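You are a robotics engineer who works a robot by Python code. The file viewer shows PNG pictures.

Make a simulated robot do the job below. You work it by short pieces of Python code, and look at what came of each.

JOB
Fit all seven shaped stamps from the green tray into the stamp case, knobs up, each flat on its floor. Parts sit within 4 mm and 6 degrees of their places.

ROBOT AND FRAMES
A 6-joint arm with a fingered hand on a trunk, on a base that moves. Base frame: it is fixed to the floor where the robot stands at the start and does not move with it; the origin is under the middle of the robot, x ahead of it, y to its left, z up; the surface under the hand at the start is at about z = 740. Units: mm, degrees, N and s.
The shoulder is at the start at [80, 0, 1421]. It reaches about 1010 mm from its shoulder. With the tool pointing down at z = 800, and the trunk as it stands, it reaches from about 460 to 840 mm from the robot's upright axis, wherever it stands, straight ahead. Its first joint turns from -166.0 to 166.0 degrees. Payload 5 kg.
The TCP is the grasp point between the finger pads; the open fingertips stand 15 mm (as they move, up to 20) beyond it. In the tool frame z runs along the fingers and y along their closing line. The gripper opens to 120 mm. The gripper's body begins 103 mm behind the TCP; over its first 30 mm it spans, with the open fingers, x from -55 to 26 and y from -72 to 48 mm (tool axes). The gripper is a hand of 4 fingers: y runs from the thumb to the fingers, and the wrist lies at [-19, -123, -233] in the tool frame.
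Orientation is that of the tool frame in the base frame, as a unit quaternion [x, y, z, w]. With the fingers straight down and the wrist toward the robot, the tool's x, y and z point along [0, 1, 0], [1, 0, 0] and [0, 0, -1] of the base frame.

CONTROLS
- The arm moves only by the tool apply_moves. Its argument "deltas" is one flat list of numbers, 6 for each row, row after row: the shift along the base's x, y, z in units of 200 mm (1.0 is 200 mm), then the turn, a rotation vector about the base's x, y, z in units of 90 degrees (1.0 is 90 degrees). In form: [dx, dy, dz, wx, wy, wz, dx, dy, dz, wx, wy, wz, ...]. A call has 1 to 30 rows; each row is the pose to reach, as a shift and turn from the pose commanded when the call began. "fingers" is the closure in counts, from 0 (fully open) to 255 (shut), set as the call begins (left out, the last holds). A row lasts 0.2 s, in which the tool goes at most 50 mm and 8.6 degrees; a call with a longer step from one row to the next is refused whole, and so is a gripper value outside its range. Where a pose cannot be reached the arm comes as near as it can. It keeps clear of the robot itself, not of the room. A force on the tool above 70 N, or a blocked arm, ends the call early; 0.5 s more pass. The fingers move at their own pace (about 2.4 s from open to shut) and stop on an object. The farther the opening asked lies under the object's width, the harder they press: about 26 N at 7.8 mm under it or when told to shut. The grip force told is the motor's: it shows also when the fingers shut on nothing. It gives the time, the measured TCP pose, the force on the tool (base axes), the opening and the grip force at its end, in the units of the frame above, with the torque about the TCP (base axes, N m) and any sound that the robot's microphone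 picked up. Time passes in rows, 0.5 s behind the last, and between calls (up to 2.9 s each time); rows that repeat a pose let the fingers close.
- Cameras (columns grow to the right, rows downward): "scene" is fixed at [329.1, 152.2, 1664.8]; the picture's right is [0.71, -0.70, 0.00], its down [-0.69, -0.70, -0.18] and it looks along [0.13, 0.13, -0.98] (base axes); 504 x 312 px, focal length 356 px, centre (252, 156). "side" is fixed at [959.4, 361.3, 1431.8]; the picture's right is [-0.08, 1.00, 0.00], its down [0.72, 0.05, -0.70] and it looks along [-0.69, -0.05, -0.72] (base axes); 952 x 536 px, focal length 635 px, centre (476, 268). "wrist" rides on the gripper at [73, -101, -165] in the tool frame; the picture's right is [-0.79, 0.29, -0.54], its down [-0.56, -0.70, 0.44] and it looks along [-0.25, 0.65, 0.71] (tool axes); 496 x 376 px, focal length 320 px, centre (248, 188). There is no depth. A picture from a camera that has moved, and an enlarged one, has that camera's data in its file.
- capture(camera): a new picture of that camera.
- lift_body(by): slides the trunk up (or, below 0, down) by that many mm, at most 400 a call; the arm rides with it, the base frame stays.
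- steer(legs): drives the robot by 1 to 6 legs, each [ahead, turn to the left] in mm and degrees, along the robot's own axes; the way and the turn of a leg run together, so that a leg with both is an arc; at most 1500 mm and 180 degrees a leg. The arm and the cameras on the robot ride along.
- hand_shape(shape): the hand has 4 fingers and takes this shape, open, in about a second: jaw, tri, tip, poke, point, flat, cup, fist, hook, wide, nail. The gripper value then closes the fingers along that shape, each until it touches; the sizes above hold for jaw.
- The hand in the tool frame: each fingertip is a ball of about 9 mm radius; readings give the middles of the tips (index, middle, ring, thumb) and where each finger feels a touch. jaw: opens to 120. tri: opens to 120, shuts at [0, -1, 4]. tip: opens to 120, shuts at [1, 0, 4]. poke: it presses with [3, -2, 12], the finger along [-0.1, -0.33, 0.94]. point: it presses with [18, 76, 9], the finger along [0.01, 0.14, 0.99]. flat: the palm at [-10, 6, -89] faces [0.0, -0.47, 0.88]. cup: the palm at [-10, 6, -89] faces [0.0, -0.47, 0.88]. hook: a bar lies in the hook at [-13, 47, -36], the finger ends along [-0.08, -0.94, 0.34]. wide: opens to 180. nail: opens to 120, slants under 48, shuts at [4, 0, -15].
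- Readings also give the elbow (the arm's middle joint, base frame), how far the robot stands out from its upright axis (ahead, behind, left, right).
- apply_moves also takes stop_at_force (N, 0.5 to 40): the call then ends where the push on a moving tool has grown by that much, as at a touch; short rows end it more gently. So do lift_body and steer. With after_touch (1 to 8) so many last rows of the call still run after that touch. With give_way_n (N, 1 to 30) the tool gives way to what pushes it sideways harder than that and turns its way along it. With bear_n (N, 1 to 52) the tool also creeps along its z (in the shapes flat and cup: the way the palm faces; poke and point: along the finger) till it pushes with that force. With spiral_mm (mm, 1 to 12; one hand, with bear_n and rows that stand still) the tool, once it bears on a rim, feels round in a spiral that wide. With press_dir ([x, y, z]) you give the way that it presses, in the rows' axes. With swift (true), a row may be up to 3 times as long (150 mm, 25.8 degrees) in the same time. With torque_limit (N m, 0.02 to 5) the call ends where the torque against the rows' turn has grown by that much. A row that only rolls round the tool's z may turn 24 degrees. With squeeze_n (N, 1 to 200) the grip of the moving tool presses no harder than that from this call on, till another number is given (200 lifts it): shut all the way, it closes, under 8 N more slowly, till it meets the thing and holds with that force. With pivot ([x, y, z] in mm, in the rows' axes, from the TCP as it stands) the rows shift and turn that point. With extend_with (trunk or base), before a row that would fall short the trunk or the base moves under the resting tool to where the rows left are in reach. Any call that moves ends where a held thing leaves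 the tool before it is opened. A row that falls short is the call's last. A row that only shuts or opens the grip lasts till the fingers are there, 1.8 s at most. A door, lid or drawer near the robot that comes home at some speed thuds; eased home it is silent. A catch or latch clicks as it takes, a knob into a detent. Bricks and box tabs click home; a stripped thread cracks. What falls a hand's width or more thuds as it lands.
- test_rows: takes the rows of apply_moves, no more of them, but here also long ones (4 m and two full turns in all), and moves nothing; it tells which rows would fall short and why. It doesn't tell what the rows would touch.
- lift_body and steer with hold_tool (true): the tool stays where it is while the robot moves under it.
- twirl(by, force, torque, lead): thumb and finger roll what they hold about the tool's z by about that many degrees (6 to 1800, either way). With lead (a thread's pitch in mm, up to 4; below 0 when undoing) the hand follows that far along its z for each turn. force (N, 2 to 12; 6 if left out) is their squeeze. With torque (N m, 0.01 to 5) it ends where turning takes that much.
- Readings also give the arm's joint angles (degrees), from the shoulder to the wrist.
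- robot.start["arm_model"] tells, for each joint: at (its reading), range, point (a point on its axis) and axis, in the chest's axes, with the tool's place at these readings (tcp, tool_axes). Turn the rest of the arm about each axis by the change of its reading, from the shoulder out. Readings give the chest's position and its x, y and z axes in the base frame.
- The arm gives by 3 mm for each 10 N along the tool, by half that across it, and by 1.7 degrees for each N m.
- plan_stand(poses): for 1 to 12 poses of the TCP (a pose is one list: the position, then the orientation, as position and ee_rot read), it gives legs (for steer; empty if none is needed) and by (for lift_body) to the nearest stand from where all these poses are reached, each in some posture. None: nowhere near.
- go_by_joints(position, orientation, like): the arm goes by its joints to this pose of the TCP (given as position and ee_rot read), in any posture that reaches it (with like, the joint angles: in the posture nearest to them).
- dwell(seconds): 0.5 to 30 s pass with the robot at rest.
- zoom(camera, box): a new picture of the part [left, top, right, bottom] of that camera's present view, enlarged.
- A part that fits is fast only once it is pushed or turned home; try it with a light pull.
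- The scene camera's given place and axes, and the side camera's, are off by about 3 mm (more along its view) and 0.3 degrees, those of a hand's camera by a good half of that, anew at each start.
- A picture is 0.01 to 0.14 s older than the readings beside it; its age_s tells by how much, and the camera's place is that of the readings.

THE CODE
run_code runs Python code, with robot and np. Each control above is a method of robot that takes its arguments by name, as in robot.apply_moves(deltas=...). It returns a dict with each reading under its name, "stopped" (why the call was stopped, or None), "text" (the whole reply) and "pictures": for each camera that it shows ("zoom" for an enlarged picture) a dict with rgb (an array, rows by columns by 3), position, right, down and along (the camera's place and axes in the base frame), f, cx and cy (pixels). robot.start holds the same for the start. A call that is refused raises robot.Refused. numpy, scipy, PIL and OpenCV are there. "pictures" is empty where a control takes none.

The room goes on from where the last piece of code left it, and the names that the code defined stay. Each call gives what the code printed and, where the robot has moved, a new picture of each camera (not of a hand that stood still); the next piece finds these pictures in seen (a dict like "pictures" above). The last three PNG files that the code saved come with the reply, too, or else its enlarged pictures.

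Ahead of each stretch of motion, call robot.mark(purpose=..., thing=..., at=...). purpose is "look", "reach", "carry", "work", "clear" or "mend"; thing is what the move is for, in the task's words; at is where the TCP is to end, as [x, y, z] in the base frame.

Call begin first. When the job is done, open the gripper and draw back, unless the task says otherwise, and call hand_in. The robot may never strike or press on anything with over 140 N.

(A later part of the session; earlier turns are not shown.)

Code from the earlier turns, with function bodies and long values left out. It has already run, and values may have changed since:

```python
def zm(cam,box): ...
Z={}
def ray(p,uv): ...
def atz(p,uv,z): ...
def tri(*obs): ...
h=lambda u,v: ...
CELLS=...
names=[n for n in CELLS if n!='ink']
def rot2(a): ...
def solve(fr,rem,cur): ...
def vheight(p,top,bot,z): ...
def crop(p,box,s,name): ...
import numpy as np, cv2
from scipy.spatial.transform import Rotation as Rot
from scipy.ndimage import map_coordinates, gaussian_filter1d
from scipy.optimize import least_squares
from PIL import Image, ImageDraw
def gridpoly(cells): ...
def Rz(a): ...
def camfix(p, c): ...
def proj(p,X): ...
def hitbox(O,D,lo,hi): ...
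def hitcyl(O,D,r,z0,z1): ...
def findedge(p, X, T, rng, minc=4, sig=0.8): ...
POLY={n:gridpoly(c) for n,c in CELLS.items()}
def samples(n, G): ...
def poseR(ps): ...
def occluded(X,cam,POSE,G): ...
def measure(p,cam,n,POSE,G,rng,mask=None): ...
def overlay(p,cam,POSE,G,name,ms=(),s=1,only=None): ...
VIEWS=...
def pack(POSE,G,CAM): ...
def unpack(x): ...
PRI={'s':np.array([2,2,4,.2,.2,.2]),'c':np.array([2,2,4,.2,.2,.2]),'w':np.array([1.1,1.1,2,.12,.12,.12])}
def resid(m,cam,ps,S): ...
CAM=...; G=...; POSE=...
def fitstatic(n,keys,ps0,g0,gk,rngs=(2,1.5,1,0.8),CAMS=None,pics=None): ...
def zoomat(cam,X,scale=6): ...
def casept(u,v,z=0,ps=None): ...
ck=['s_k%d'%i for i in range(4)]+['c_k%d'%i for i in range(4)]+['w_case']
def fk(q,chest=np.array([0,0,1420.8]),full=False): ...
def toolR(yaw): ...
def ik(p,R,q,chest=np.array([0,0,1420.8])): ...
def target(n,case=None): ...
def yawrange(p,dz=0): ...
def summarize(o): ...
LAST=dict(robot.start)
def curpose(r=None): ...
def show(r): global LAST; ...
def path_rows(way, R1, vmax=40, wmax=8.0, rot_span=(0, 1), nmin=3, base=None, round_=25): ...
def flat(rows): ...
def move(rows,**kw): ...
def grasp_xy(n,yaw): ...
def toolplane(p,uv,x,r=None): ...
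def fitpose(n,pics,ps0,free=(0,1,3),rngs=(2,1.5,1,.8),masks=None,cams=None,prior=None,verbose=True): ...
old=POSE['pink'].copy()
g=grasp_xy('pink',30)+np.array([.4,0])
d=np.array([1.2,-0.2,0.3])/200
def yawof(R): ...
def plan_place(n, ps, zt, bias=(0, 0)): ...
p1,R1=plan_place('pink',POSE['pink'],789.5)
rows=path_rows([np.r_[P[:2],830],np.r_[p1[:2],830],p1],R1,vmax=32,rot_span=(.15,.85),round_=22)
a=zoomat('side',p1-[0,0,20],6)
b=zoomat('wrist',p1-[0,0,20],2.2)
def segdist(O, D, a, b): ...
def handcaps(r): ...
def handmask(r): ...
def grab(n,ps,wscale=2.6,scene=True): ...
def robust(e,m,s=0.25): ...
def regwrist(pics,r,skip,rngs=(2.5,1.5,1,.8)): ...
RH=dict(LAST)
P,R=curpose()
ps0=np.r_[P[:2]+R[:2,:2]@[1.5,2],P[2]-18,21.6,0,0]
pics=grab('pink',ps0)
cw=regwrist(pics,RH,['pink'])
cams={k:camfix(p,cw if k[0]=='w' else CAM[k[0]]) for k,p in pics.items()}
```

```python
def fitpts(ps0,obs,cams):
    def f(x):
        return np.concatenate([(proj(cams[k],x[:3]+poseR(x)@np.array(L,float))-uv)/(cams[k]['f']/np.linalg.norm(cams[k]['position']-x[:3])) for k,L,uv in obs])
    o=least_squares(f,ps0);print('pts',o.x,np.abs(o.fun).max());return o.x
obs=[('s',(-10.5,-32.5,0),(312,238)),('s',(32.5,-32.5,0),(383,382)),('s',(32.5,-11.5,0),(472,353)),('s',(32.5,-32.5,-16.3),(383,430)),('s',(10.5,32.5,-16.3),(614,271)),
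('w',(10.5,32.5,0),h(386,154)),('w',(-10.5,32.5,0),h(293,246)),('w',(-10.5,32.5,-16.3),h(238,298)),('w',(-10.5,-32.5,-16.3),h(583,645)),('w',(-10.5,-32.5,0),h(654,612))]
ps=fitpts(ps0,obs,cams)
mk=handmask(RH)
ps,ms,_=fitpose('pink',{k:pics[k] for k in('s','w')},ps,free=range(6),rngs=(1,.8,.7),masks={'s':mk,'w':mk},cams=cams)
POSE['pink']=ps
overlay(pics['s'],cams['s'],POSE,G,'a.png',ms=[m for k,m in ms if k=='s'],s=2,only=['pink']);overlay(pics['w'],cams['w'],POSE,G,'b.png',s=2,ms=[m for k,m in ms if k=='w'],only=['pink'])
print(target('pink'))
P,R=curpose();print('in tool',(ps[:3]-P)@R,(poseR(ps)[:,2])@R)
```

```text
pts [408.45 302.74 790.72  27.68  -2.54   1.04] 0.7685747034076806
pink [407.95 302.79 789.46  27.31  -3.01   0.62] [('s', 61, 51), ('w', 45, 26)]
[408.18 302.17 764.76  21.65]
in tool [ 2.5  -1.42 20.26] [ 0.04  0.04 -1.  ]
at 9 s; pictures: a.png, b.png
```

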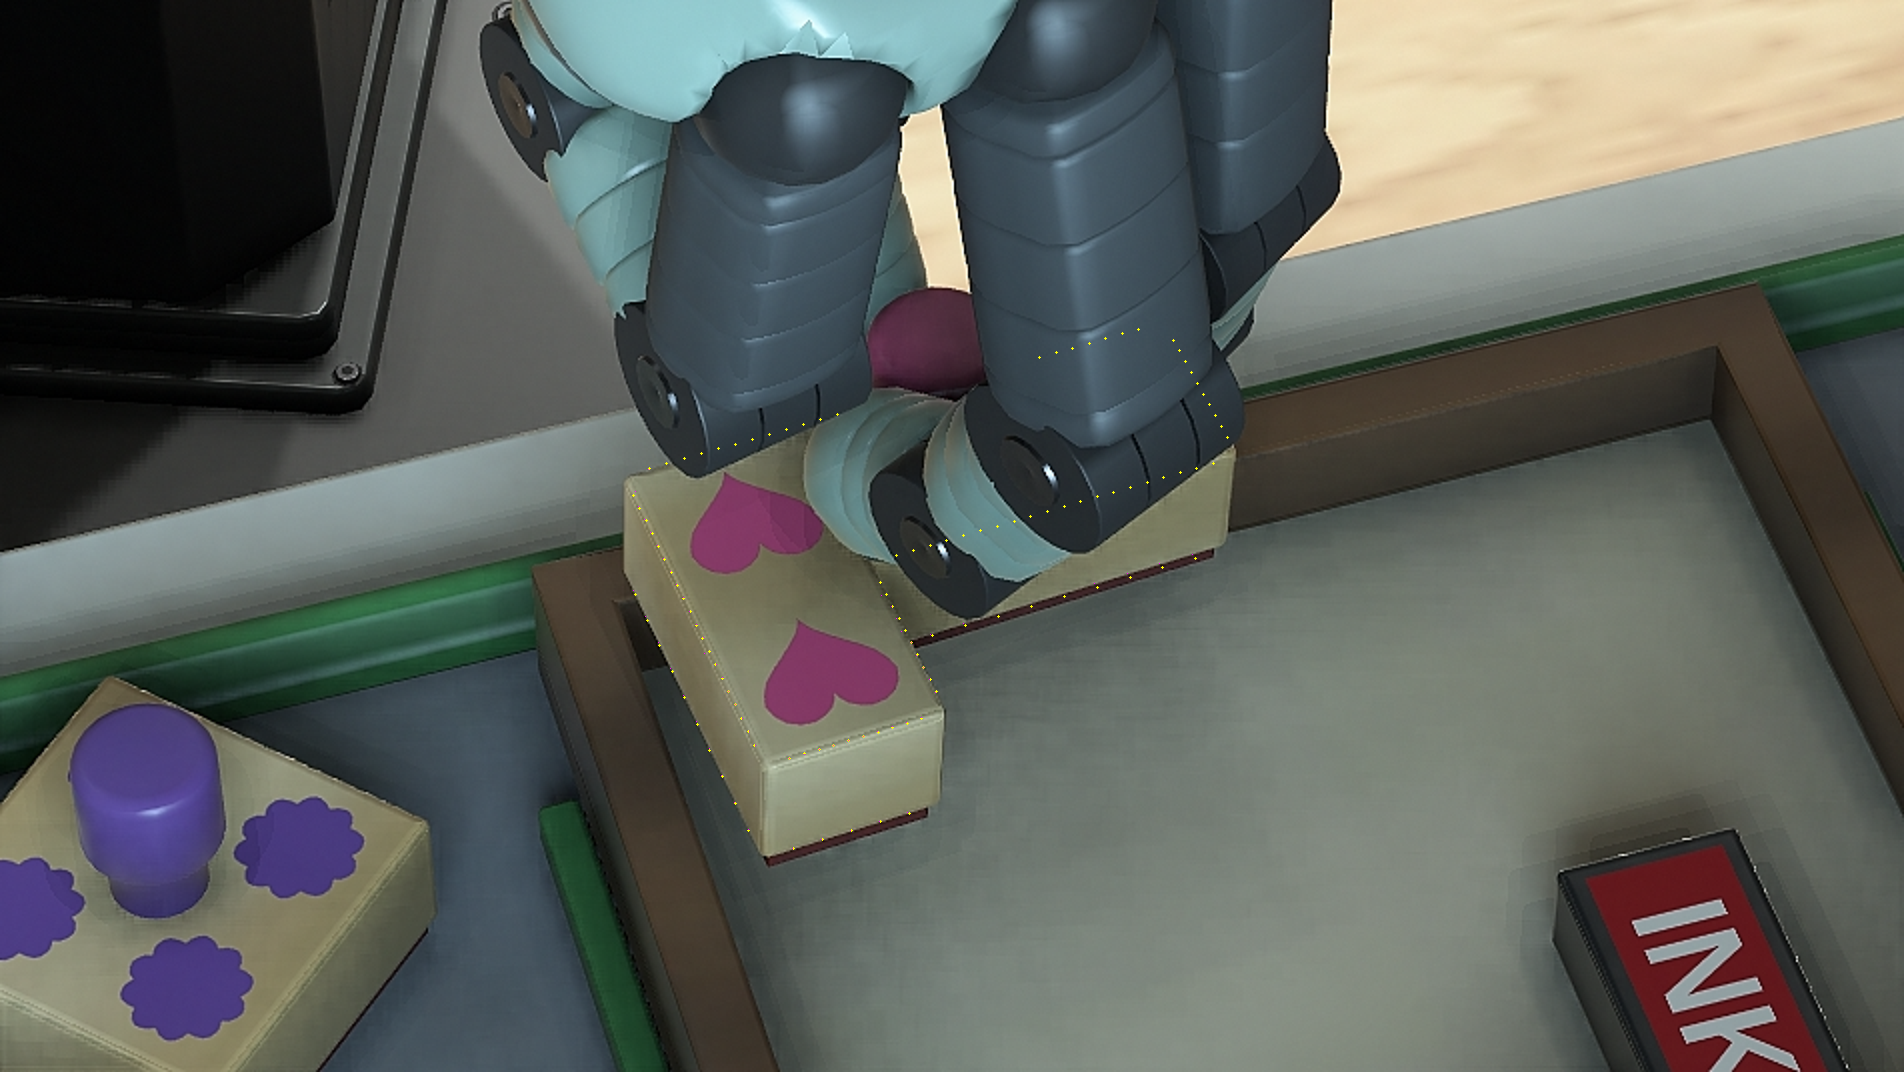

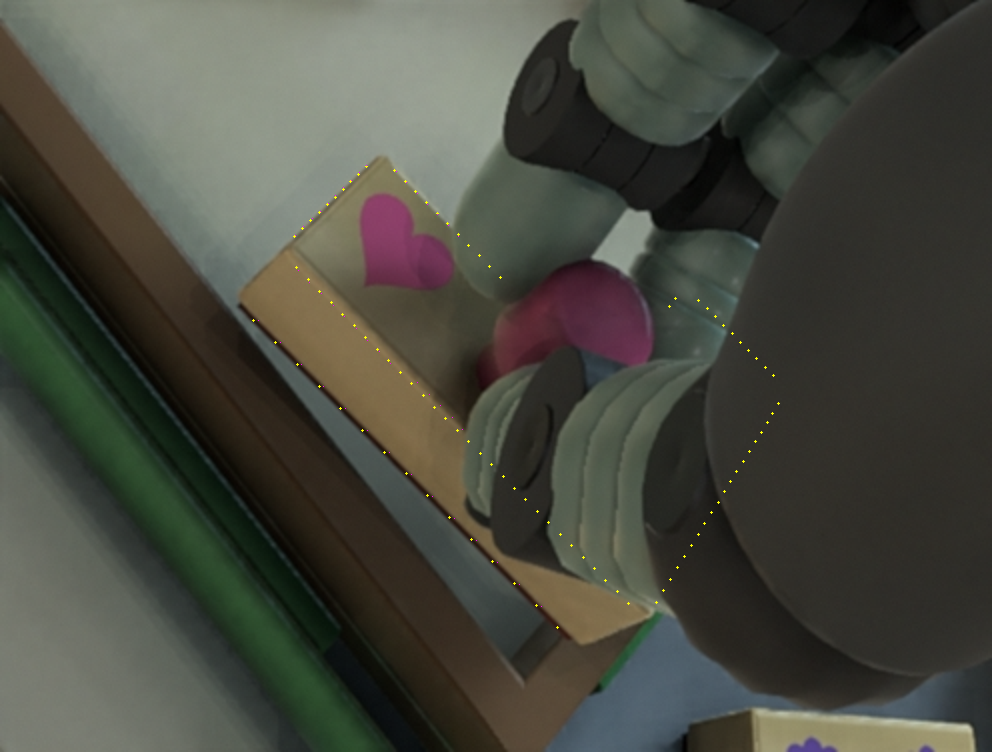

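```python
P_INIT={n:POSE[n].copy() for n in POSE};P_INIT['pink']=old.copy()
def rectify(p,cam,ps,c,half=11,res=0.1):
    t=np.arange(-half,half,res)+res/2;U,V=np.meshgrid(t,t)
    X=np.stack([U+c[0],V+c[1],0*U],-1)@poseR(ps).T+ps[:3];u=proj(cam,X)-.5
    return np.stack([map_coordinates(p['rgb'][...,k].astype(float),[u[...,1],u[...,0]],order=1) for k in range(3)],-1),t
SV={'purple':'s_left','blue':'s_left','black':'s_ll','orange':'s_ll','red':'s_red','pink':'s_pink','green':'s_green'}
rowsimg=[];MOT={}
for n in names:
    p=Z[SV[n]];cam=camfix(p,CAM['s']);row=[];MOT[n]=[]
    for c in CELLS[n]:
        im,t=rectify(p,cam,P_INIT[n],np.array(c)*22)
        if tuple(c)!=(0,0):
            ch=im/im.sum(-1,keepdims=True);lum=im.sum(-1)
            wood=np.median(im[20:200,20:200].reshape(-1,3)[lum[20:200,20:200].ravel()>np.percentile(lum[20:200,20:200],70)],0)
            ink=np.median(im[100:120,100:120].reshape(-1,3),0)
            al=(im-wood)@(ink-wood)/((ink-wood)@(ink-wood))
            m=(al>.5).astype(np.uint8);m[:12]=0;m[-12:]=0;m[:,:12]=0;m[:,-12:]=0
            _,lab=cv2.connectedComponents(m);m=(lab==lab[110,110]).astype(np.uint8)
            cnt=max(cv2.findContours(m,cv2.RETR_EXTERNAL,cv2.CHAIN_APPROX_NONE)[0],key=len)[:,0]
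            ys,xs=np.nonzero(m);MOT[n].append((c,m.sum()*.01,t[xs].mean(),t[ys].mean(),cnt))
            print(n,c,round(m.sum()*.01,1),round(t[xs].mean(),2),round(t[ys].mean(),2))
            im[cnt[:,1],cnt[:,0]]=255
        row.append(im)
    row+=[row[0]*0]*(5-len(row));rowsimg.append(np.vstack(row))
Image.fromarray(np.hstack(rowsimg).astype(np.uint8)).save('a.png')
```

```text
purple (-0.5, -0.5) 144.5 -0.28 0.39
purple (0.5, -0.5) 144.5 -0.29 0.38
purple (0.5, 0.5) 144.2 -0.3 0.34
purple (-0.5, 0.5) 298.8 0.62 0.58
blue (-1, -0.5) 123.6 2.02 2.97
blue (0, -0.5) 141.0 -1.93 3.6
blue (0, 0.5) 148.7 -2.14 -3.53
blue (1, 0.5) 71.7 -0.45 0.12
black (-1, 0) 142.0 3.09 1.89
black (1, 0) 76.5 -0.32 0.1
orange (1, 0) 54.3 -0.27 0.13
orange (0, 1) 53.3 -0.33 0.15
code23:14: RuntimeWarning: invalid value encountered in divide
  ch=im/im.sum(-1,keepdims=True);lum=im.sum(-1)
red (-1, 0) 255.5 -2.21 1.36
red (1, 0) 120.4 -0.47 -0.05
red (1, 1) 120.4 -0.42 -0.03
red (1, 2) 120.3 -0.38 0.0
pink (0, 1) 128.2 1.24 0.11
pink (0, -1) 128.0 1.23 0.13
pink (1, -1) 126.6 1.22 0.12
green (-1, 0) 143.1 2.78 3.24
green (1, 0) 65.0 -0.49 0.23
green (-1, -1) 64.8 -0.5 0.24
green (1, -1) 65.2 -0.47 0.25
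at 9 s; pictures: a.png
```

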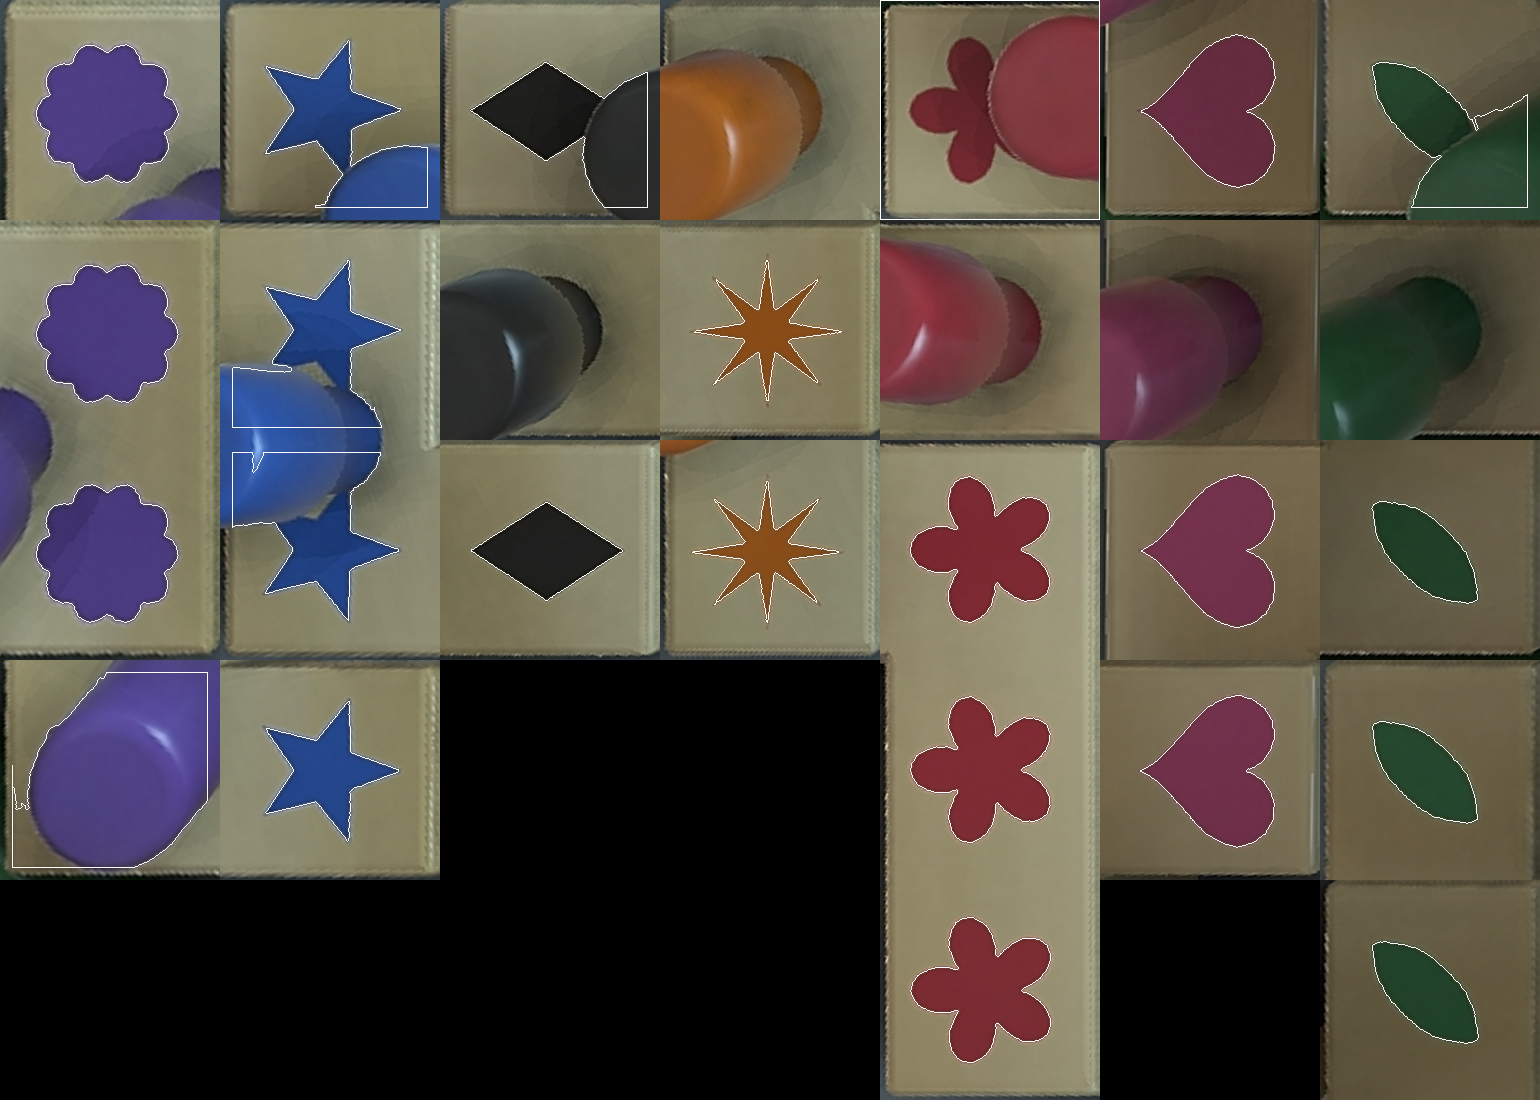

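```python
tt=np.arange(-11,11,.1)+.05
PICK={'purple':1,'blue':3,'black':1,'orange':0,'red':2,'pink':1,'green':2}
MS_={}
for n in names:
    c,ar,cx,cy,cnt=MOT[n][PICK[n]]
    if n=='pink':cx,cy=-.42,.13
    Q=np.c_[tt[cnt[:,0]]-cx,tt[cnt[:,1]]-cy]
    if (Q[:,0]*np.roll(Q[:,1],-1)-Q[:,1]*np.roll(Q[:,0],-1)).sum()<0:Q=Q[::-1]
    Qs=gaussian_filter1d(Q,3,axis=0,mode='wrap');T=np.roll(Qs,-4,0)-np.roll(Qs,4,0);T/=np.linalg.norm(T,axis=1,keepdims=True)
    straight=(np.roll(T,6,0)*np.roll(T,-6,0)).sum(1)>0.7
    i=np.where(straight)[0];i=i[np.linspace(0,len(i)-1,25).astype(int)[:-1]]
    N=np.c_[T[:,1],-T[:,0]];MS_[n]=(Qs[i]+N[i]*.05,T[i],N[i])
G.update(mz=0.2,rho=0.7,s=0.5,hw=16.5,inks=2.7)
samples_old=samples if 'samples_old' not in globals() else samples_old
def samples(n,G):
    S=samples_old(n,G)
    if n in MS_:
        Q,T,N=MS_[n];z=np.zeros(len(Q))
        S=np.vstack([S]+[np.c_[Q+np.array(c)*G['pitch'],z+G['mz'],T,z,N,z,z+3] for c in CELLS[n] if tuple(c)!=(0,0)])
    return S
KW=np.array([1,.35,.8,1.])
def robust(e,m,s=0.25):
    e=e/s;return np.sign(e)*np.sqrt(np.log1p(e*e))*(KW if m['n']!='case' else np.array([1,.7,.8,1]))[m['kind']]
def measure(p,cam,n,POSE,G,rng,mask=None):
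    S=samples(n,G);ps=POSE[n];R=poseR(ps)
    X=S[:,:3]@R.T+ps[:3];T=S[:,3:6]@R.T;N=S[:,6:9]@R.T;Zv=R[:,2]
    D=cam['position']-X;D/=np.linalg.norm(D,axis=1,keepdims=True);face=(N*D).sum(1)
    kind=np.where(S[:,9]==3,3,np.where(S[:,9]==1,2,np.where(face<0,0,1)))
    u=proj(cam,X);H,W=p['rgb'].shape[:2]
    ok=(u[:,0]>6)&(u[:,0]<W-6)&(u[:,1]>6)&(u[:,1]<H-6)&((X-cam['position'])@cam['along']>0)&((kind==0)|(kind==3)|(face>.12))
    i=np.where(ok)[0]
    if len(i):i=i[~occluded(X[i]+np.where(kind[i]==3,.4,0)[:,None]*Zv,cam,POSE,G)]
    if len(i) and mask is not None:i=i[mask(X[i],cam)]
    if not len(i):return dict(n=n,i=i,u=np.zeros((0,2)),nn=np.zeros((0,2)),sc=1,kind=kind[i])
    X,T,N,D,kind,u=X[i],T[i],N[i],D[i],kind[i],u[i]
    img=p.setdefault('fl',p['rgb'].astype(np.float32))
    t=proj(cam,X+T*np.where(kind==3,.25,.6)[:,None])-u;nn=np.stack([-t[:,1],t[:,0]],1)/np.linalg.norm(t,axis=1,keepdims=True)
    outv=np.where((kind==2)[:,None],-Zv,N);nn*=np.sign(((proj(cam,X+outv*.3)-u)*nn).sum(1))[:,None]
    sc=cam['f']/np.median((X-cam['position'])@cam['along']);r=max(rng*sc,1.8);s=np.arange(-r-3,r+3.01,.25);prof=0
    for k in(-1,0,1):
        q=u[:,None,:]+k*t[:,None,:]+s[None,:,None]*nn[:,None,:]-.5
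        prof=prof+np.stack([map_coordinates(img[...,c],[q[...,1],q[...,0]],order=1,mode='nearest') for c in range(3)],-1)/3
    dg=gaussian_filter1d(prof,3.2,axis=1,order=1)*4;mag=np.linalg.norm(dg,axis=-1)
    if n=='ink':g=-(dg[...,0]-dg[...,1])
    elif n=='case':g=np.where((kind==1)[:,None],mag,.5*mag+1.5*np.maximum(np.where((kind==2)[:,None],dg[...,1],-(dg[...,0]-.5*dg[...,1]-.5*dg[...,2])),-mag/3))
    else:g=np.where((kind==3)[:,None],(dg[...,0]+dg[...,1])/2,np.where((kind==1)[:,None],mag,-(.45*dg[...,0]+.65*dg[...,1]-.9*dg[...,2])))
    w=np.exp(-.5*(s/r)**2)*(abs(s)<=r);pk=np.zeros_like(g,bool);pk[:,1:-1]=(g[:,1:-1]>=g[:,:-2])&(g[:,1:-1]>g[:,2:])
    j=np.clip(np.argmax(g*w*pk,1),1,len(s)-2);a_=np.arange(len(X));g0,g1,g2=g[a_,j-1],g[a_,j],g[a_,j+1]
    off=s[j]+.25*np.clip(.5*(g0-g2)/(g0-2*g1+g2-1e-9),-1,1);ok=(g1>np.where(kind==3,3,1.3))&(abs(off)<=r)
    nv=np.cross(T,D);nv/=np.linalg.norm(nv,axis=1,keepdims=True)
    rho=0 if n=='ink' else .3 if n=='case' else G['rho']
    off=off+np.where((kind==0)|((kind==2)&(n!='case')),rho*(abs((nv*N).sum(1))+abs(nv@Zv)-1)*sc,0)
    return dict(n=n,i=i[ok],u=(u+off[:,None]*nn)[ok],nn=nn[ok],sc=sc,kind=kind[ok])
# global fit: first pictures plus the present wrist pictures
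pics1=pics;RH1=RH;held=POSE['pink'].copy()
PS={n:v.copy() for n,v in P_INIT.items()}
for n in names:PS[n][2]=765.9
PS['ink']=np.array([456.6,392.0,766,21.65])
V=[(Z[k],k[0],VIEWS[k],None,False) for k in VIEWS]+[(Z[k],k[0],['case','ink'],None,False) for k in ck[:8]]
V+=[(pics1[k],'v',['case','ink','green','red','purple','blue'],handmask(RH1),True) for k in pics1 if k[0]=='w']
CM=dict(CAM,v=cw.copy());GK=['pitch','s','hw','A','B','t','hwall','inks','mz'];G['hout']=18.
keysP=list(PS)
def unp(x):
    k=3*len(keysP);P={n:np.array([x[3*i],x[3*i+1],x[k+(1 if n=='case' else 2 if n=='ink' else 0)],x[3*i+2]]) for i,n in enumerate(keysP)}
    g=dict(G);g.update(zip(GK,x[k+3:k+3+len(GK)]));c=x[k+3+len(GK):]
    return P,g,{q:c[6*i:6*i+6] for i,q in enumerate('scwv')}
for rng in(1.5,1,.8):
    MS=[]
    for vi,(p,c,ns,mk,hl) in enumerate(V):
        Pq=dict(PS,pink=held) if hl else PS
        for n in ns:
            m=measure(p,camfix(p,CM[c]),n,Pq,G,rng,mk)
            if len(m['i'])>3:MS.append((vi,m))
    def f(x):
        P,g,C=unp(x);S={n:samples(n,g) for n in P};cs=[camfix(v[0],C[v[1]]) for v in V]
        return np.concatenate([robust(resid(m,cs[vi],P[m['n']],S[m['n']]),m)*.5 for vi,m in MS]+[C[k]/PRI[k] for k in 'scw']+[(C['v']-C['w'])/[.7,.7,.7,.12,.12,.12],[(g['pitch']-22)/.01]])
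    x0=np.r_[np.concatenate([PS[n][[0,1,3]] for n in keysP]),PS['red'][2],PS['case'][2],PS['ink'][2],[G[k] for k in GK],np.concatenate([CM[q] for q in 'scwv'])]
    o=least_squares(f,x0,max_nfev=12);PS,G,CM=unp(o.x)
print({k:round(float(v),2) for k,v in G.items()});print(CM)
for n in PS:print(n,PS[n])
print('ink in case',(PS['ink'][:2]-PS['case'][:2])@rot2(PS['case'][3]))
st={}
for vi,m in MS:st.setdefault((V[vi][1],m['n']),[]).extend(abs(resid(m,camfix(V[vi][0],CM[V[vi][1]]),PS[m['n']],samples(m['n'],G))))
print({k:(len(v),round(float(np.median(v)),2)) for k,v in st.items()})
```

```text
{'pitch': 22.0, 's': 0.39, 'hw': 16.9, 'A': 55.69, 'B': 66.5, 't': 7.98, 'hwall': 13.6, 'hout': 18.0, 'kh': 22.0, 'kr': 7.8, 'inks': 2.93, 'mz': 0.23, 'rho': 0.7}
{'s': array([ 0.71, -0.06,  1.36, -0.08,  0.03, -0.14]), 'c': array([-0.37,  0.64, -2.52,  0.08, -0.07, -0.21]), 'w': array([-0.21, -0.28,  0.46, -0.02, -0.1 ,  0.18]), 'v': array([-0.54,  0.08,  0.63, -0.04, -0.16,  0.19])}
purple [453.23 222.05 765.7   65.23]
blue [531.54 228.71 765.7   20.34]
black [617.31 280.68 765.7   35.4 ]
orange [597.71 327.51 765.7   27.5 ]
red [532.1  405.34 765.7  -11.64]
pink [506.07 525.27 765.7    3.65]
green [378.14 496.43 765.7   21.43]
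ink [455.01 392.35 764.87  21.63]
case [436.44 349.49 765.    21.67]
ink in case [33.08 32.97]
{('s', 'case'): (963, 0.06), ('s', 'ink'): (165, 0.06), ('s', 'purple'): (160, 0.04), ('s', 'blue'): (143, 0.05), ('s', 'black'): (130, 0.03), ('s', 'orange'): (137, 0.03), ('s', 'red'): (194, 0.04), ('s', 'pink'): (185, 0.05), ('s', 'green'): (221, 0.04), ('c', 'case'): (722, 0.08), ('c', 'ink'): (187, 0.03), ('c', 'purple'): (121, 0.05), ('c', 'blue'): (176, 0.08), ('c', 'red'): (231, 0.07), ('c', 'orange'): (114, 0.07), ('c', 'black'): (95, 0.07), ('c', 'green'): (235, 0.07), ('w', 'green'): (166, 0.06), ('w', 'pink'): (177, 0.07), ('w', 'red'): (194, 0.1), ('w', 'orange'): (133, 0.1), ('w', 'case'): (234, 0.13), ('w', 'ink'): (60, 0.05), ('v', 'case'): (482, 0.12), ('v', 'green'): (234, 0.06), ('v', 'red'): (230, 0.1), ('v', 'ink'): (40, 0.03), ('v', 'purple'): (32, 0.08), ('v', 'blue'): (39, 0.04)}
at 9 s; pictures: none, as the robot has not moved
```

```python
CAM={k:CM[k] for k in 'scw'};CAM['w']=(CM['w']+CM['v'])/2
POSE={n:v.copy() for n,v in PS.items()};POSE['pink']=held
def fitpose(n,pics,ps0,free=(0,1,3),rngs=(2,1.5,1,.8),mask=None,cams=None,prior=None,verbose=True):
    ps=np.array(ps0,float);free=list(free);S=samples(n,G)
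    cams=cams or {k:camfix(p,CAM[k[0]]) for k,p in pics.items()}
    for rng in rngs:
        P=dict(POSE);P[n]=ps
        ms=[(k,measure(p,cams[k],n,P,G,rng,mask)) for k,p in pics.items()];ms=[(k,m) for k,m in ms if len(m['i'])]
        def f(x):
            q=ps.copy();q[free]=x
            r=[robust(resid(m,cams[k],q,S),m,max(.25,rng/4)) for k,m in ms]
            if prior is not None:r.append((q-prior[0])/prior[1])
            return np.concatenate(r)
        o=least_squares(f,ps[free],max_nfev=30);ps[free]=o.x
    inl=[(k,len(m['i']),int((abs(resid(m,cams[k],ps,S))<.25).sum())) for k,m in ms]
    if verbose:print(n,ps,inl,'sd',np.sqrt(np.diag(np.linalg.pinv(o.jac.T@o.jac))))
    return ps,ms,sum(a[2] for a in inl)
cams={k:camfix(p,CM['v'] if k[0]=='w' else CAM[k[0]]) for k,p in pics.items()}
for ini in(held,fitpts(ps0,obs,cams)):
    ps,ms,_=fitpose('pink',{k:pics[k] for k in('s','w')},ini,free=range(6),mask=handmask(RH),cams=cams)
POSE['pink']=ps
overlay(pics['s'],cams['s'],POSE,G,'a.png',ms=[m for k,m in ms if k=='s'],s=2,only=['pink']);overlay(pics['w'],cams['w'],POSE,G,'b.png',s=2,ms=[m for k,m in ms if k=='w'],only=['pink'])
print(target('pink'))
```

```text
pts [408.03 303.07 790.77  27.77  -2.54   1.03] 0.6935373381021896
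pink [407.8  303.09 790.46  27.66  -2.95   1.45] [('s', 95, 89), ('w', 66, 46)] sd [0.06 0.06 0.09 0.12 0.32 0.25]
pink [407.77 303.14 790.42  27.57  -2.96   1.48] [('s', 95, 87), ('w', 55, 45)] sd [0.06 0.06 0.09 0.12 0.32 0.25]
[407.74 302.58 765.    21.67]
at 9 s; pictures: a.png, b.png
```

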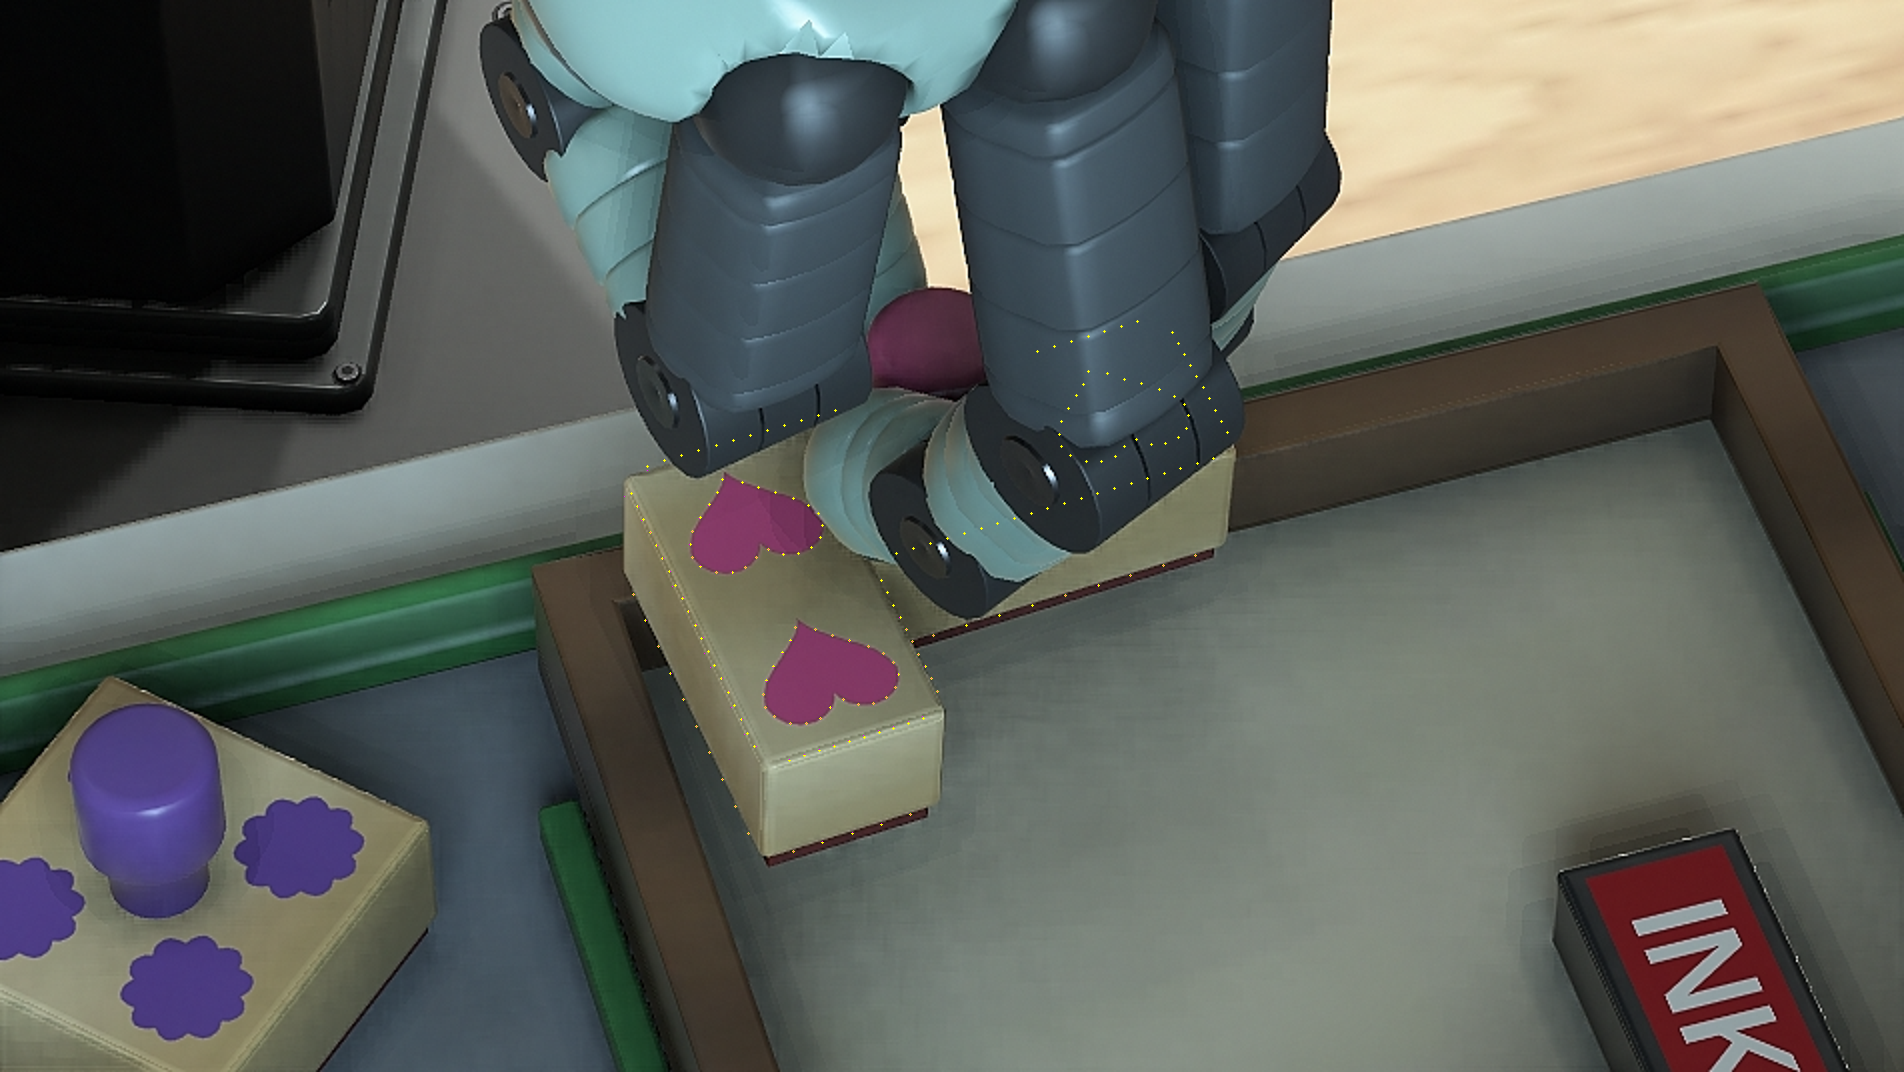

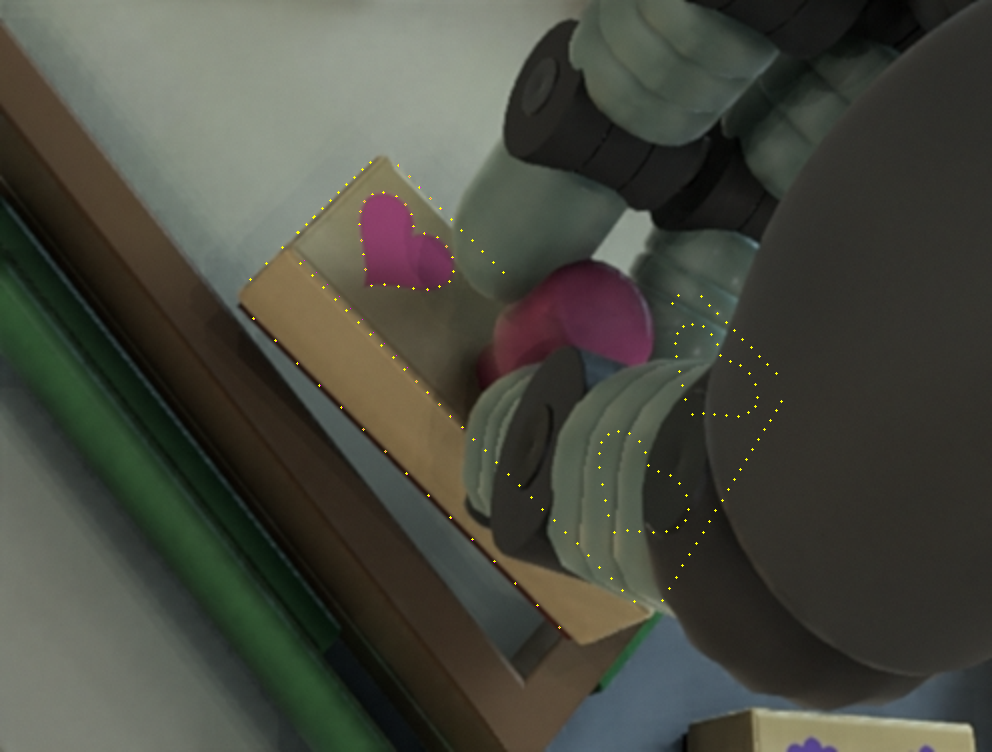

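```python
c_=robot.capture(camera='wrist');print(c_.keys(),c_['text'])
P,R=curpose();w0=robot.start['pictures']['wrist'];P0,R0_=curpose(robot.start)
WOFF=(w0['position']-P0)@R0_;WR=R0_.T@np.stack([w0['right'],w0['down'],w0['along']],1)
def tcp_from_wrist(p):
    A=np.stack([p['right'],p['down'],p['along']],1);R=A@np.linalg.inv(WR);return p['position']-R@WOFF,R
print(tcp_from_wrist(c_['pictures']['wrist'])[0],P,tcp_from_wrist(pics['w'])[0])
def servo_rows(n,ps,zt,bias=(0,0),nrows=3,lead=True,gain=1.0,dyaw=0):
    P,R=curpose();T=target(n);T[:2]+=rot2(POSE['case'][3])@np.array(bias,float)
    Rn=Rz(T[3]+dyaw)@poseR(ps).T;rv=np.degrees(Rot.from_matrix(Rn).as_rotvec())
    d=np.r_[T[:2],zt]+Rn@(P-ps[:3])-P;print('shift',d,'turn',rv)
    rows=[]
    for k in range(1,nrows+1):
        f=k/nrows;fl=min(1,f*1.5) if lead else f
        rows.append(np.r_[d[:2]*fl*gain/200,d[2]*f/200,rv*fl/90])
    return np.array(rows)
def err(n,ps):
    T=target(n);e=(ps[:2]-T[:2])@rot2(POSE['case'][3]);t=np.array(ps[4:6])@rot2(POSE['case'][3]) if len(ps)>4 else np.zeros(2)
    P0,N=POLY[n];C=P0*22+N*.5;W=np.c_[C,np.full(len(C),-18.3)]@poseR(ps).T+ps[:3];D=(W[:,:2]-(C@rot2(T[3]).T+T[:2]))@rot2(POSE['case'][3])
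    print('ERR',n,'uv',e,'yaw %.2f'%((ps[3]-T[3]+180)%360-180),'tilt',t,'top %.1f'%ps[2],'bottom corners du',D[:,0].min().round(2),D[:,0].max().round(2),'dv',D[:,1].min().round(2),D[:,1].max().round(2),'z',W[:,2].min().round(1),W[:,2].max().round(1))
def inhand(ps,r=None):
    P,R=curpose(r);return (ps[:3]-P)@R,R.T@poseR(ps)
def fromhand(ih,r=None):
    P,R=curpose(r);M=R@ih[1];z=M[:,2];ax=np.cross([0,0,1],z);rv=ax/max(np.linalg.norm(ax),1e-9)*np.arccos(np.clip(z[2],-1,1))
    Y=Rot.from_rotvec(rv).as_matrix().T@M
    return np.r_[P+R@ih[0],np.degrees(np.arctan2(Y[1,0],Y[0,0])),np.degrees(rv[:2])]
def look(n,guess,wide=False,save=True):
    global pics,cams
    POSE[n]=guess;pics=grab(n,guess);cw=regwrist(pics,LAST,[n],rngs=(2,1.2,.8))
    cams={k:camfix(p,cw if k[0]=='w' else CAM[k[0]]) for k,p in pics.items()}
    use={k:pics[k] for k in('s','w')};mk=handmask(LAST);best=None
    inits=[guess]+([guess+np.r_[dx,dy,0,da,0,0] for da in(-6,0,6) for dx,dy in((0,0),(2,0),(-2,0),(0,2),(0,-2))] if wide else [])
    pr=(guess,np.array([3,3,3,8,4,4.]))
    for ini in inits:
        ps,ms,sc=fitpose(n,use,ini,free=range(6),rngs=(3,2,1.2,.8),mask=mk,cams=cams,prior=pr,verbose=False)
        if best is None or sc>best[1]:best=(ps,sc)
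    ps,ms,sc=fitpose(n,use,best[0],free=range(6),rngs=(1,.8),mask=mk,cams=cams,prior=pr)
    POSE[n]=ps;err(n,ps);print('in hand',inhand(ps)[0],'yaw rel %.2f'%(ps[3]-yawof(curpose()[1])))
    if save:
        overlay(pics['s'],cams['s'],POSE,G,'a.png',only=[n]);overlay(pics['w'],cams['w'],POSE,G,'b.png',s=2,only=[n])
    return ps
ih=inhand(ps);print(ih[0],ps[3]-yawof(R))
r=move(servo_rows('pink',ps,785.5,bias=(.3,.3)))
ps=look('pink',fromhand(ih))
```

```text
dict_keys(['stopped', 'text', 'taken', 'pictures']) taken
[409.5  302.37 809.21] [410.8 301.9 809.7] [409.5  302.37 809.21]
[ 2.88 -1.3  19.3 ] -16.53334280205626
shift [-0.61 -1.42 -4.93] turn [ 2.88 -1.64 -5.89]
clock: 10.5
position: [409.2, 300.9, 803.1]
ee_rot: [0.435, 0.9, 0.031, 0.0]
wrist_force: [-1.0, -0.9, -0.3]
moment: [0.0, 0.0, -0.02]
opening: 5.1
finger_force: 12.3
shape: tri
fingertips: [[12.5, 12.4, 5.4], [-11.8, 8.9, 4.2], [-33.8, -5.4, -77.9], [-0.8, -11.9, 3.0]]
touch: [[8.3, 6.6, 4.3], [-5.1, 5.4, 3.6], -, [1.0, -5.4, 3.5]]
joint angles: [-39.5, -10.0, 0.0, 109.1, 0.6, -58.9, 1.4]
elbow: [51.1, -21.7, 1010.1]
joints allow a turn about the tool's z of: [110.0, -120.0]
trunk travel left (down, up): [-700.0, 140.0]
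robot x, y, heading: [-2.0, 0.5, -0.2]
stands out: [474.0, 296.0, 346.0, 338.0]
chest position: [-0.0, 0.1, 1420.8]
chest axes: [[1.0, 0.0, -0.0001], [0.0, 1.0, -0.0002], [0.0001, 0.0002, 1.0]]
wrist reg [-1.74 -0.93  1.41  0.01 -0.18  0.26] {'case': (497, 0.12), 'green': (235, 0.05), 'red': (258, 0.1), 'purple': (41, 0.08)}
pink [408.43 303.35 784.87  21.18   0.21   0.49] [('s', 100, 81), ('w', 63, 41)] sd [0.06 0.06 0.09 0.13 0.31 0.27]
ERR pink uv [0.93 0.47] yaw -0.49 tilt [0.38 0.38] top 784.9 bottom corners du 0.53 1.09 dv 0.31 0.68 z 766.1 766.9
in hand [ 1.91 -0.1  18.31] yaw rel -17.19
at 10 s; pictures: scene, wrist, side, a.png, b.png
```

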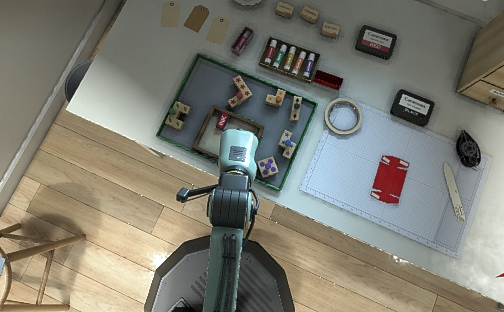

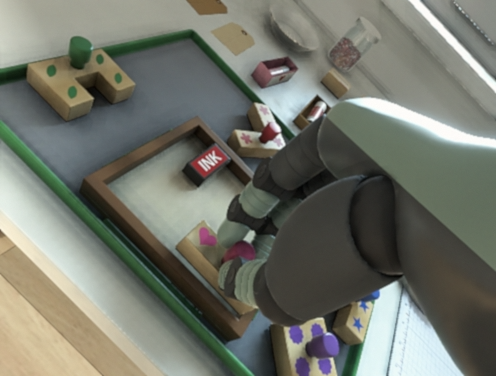

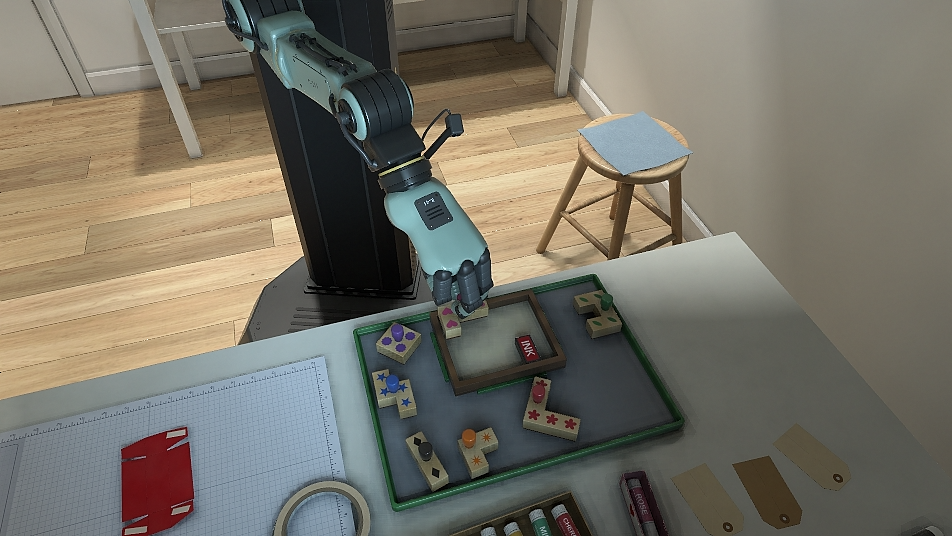

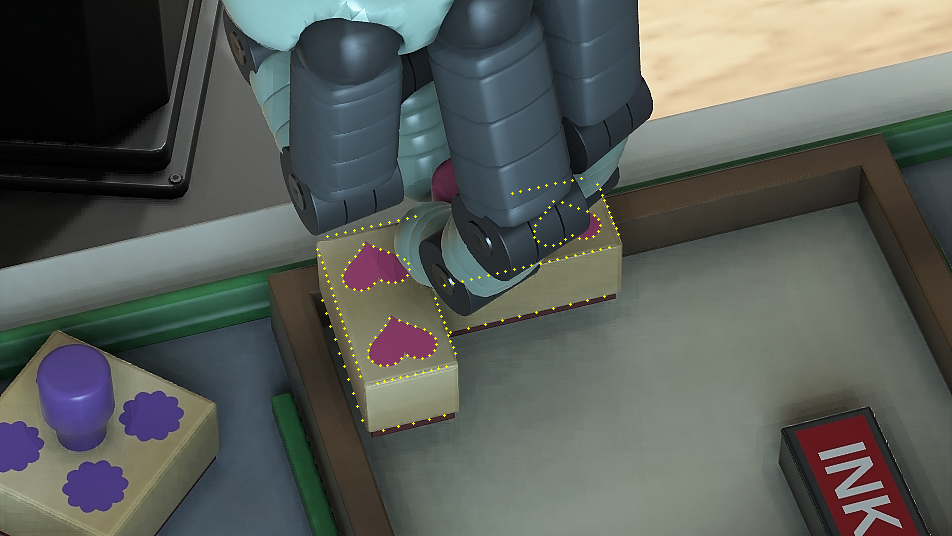

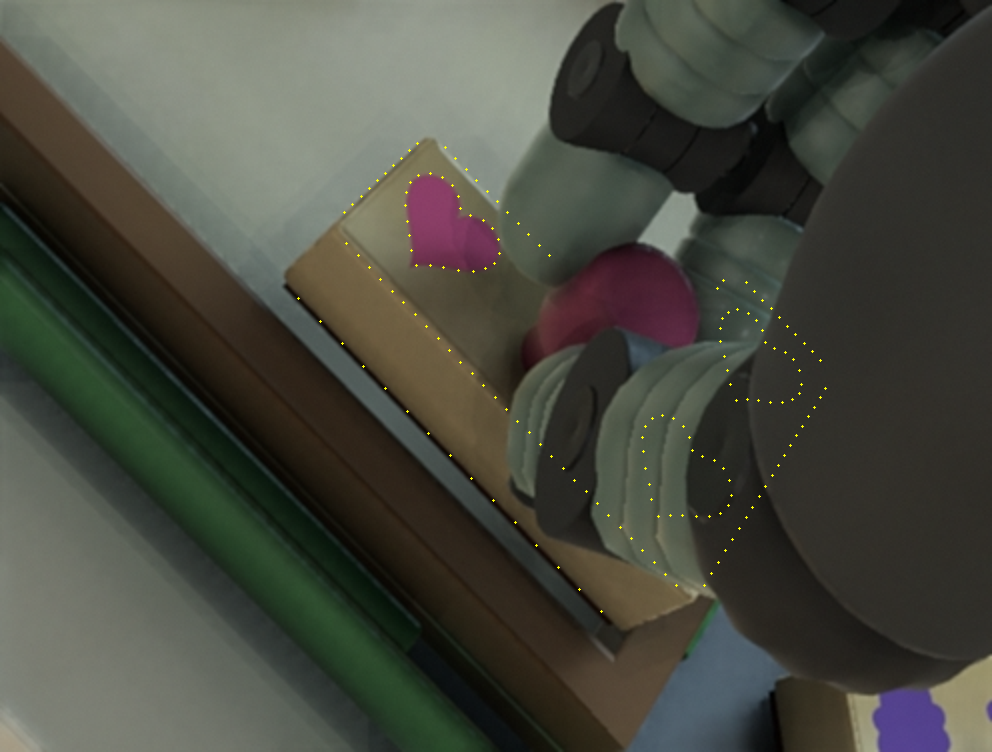

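```python
ih=inhand(ps)
r=move(servo_rows('pink',ps,769.2,bias=(-.1,-.1),nrows=5,lead=False),stop_at_force=3)
print(r['stopped'])
ps=look('pink',fromhand(ih))
```

```text
shift [ -0.88  -0.83 -15.65] turn [-0.21 -0.49  0.49]
clock: 12.3
position: [408.1, 299.8, 788.7]
ee_rot: [0.432, 0.901, 0.034, 0.005]
wrist_force: [-0.4, 0.6, 0.7]
moment: [-0.05, 0.02, -0.01]
opening: 5.2
finger_force: 13.9
shape: tri
fingertips: [[12.5, 12.4, 5.4], [-10.9, 9.4, 4.2], [-33.8, -5.4, -77.9], [-0.8, -11.9, 3.0]]
touch: [[8.3, 6.8, 4.9], [-6.1, 5.3, 3.8], -, [0.9, -5.2, 4.2]]
joint angles: [-39.6, -10.5, 0.0, 107.1, 0.4, -55.8, 1.0]
elbow: [53.3, -22.6, 1012.5]
joints allow a turn about the tool's z of: [110.0, -130.0]
trunk travel left (down, up): [-700.0, 140.0]
robot x, y, heading: [-2.0, 0.5, -0.2]
stands out: [471.0, 296.0, 345.0, 338.0]
chest position: [-0.4, -0.3, 1420.8]
chest axes: [[1.0, 0.0, 0.0001], [0.0, 1.0, 0.0001], [-0.0001, -0.0001, 1.0]]
stopped in row 5: the force on the tool changed by as much as was asked; the commanded pose now lies on the row's line, as far along as the tool got
stopped in row 5: the force on the tool changed by as much as was asked; the commanded pose now lies on the row's line, as far along as the tool got
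wrist reg [-0.14 -0.67  2.04  0.   -0.18  0.29] {'case': (501, 0.1), 'green': (229, 0.05), 'red': (243, 0.09), 'purple': (51, 0.09)}
pink [407.84 302.02 771.97  21.64  -0.53  -0.47] [('s', 89, 87), ('w', 46, 33)] sd [0.12 0.06 0.12 0.16 0.44 0.28]
ERR pink uv [-0.11 -0.56] yaw -0.03 tilt [-0.66 -0.24] top 772.0 bottom corners du -0.05 -0.01 dv -0.79 -0.76 z 753.3 754.2
in hand [ 1.55  0.09 16.81] yaw rel -17.09
at 12 s; pictures: scene, wrist, side, a.png, b.png
```

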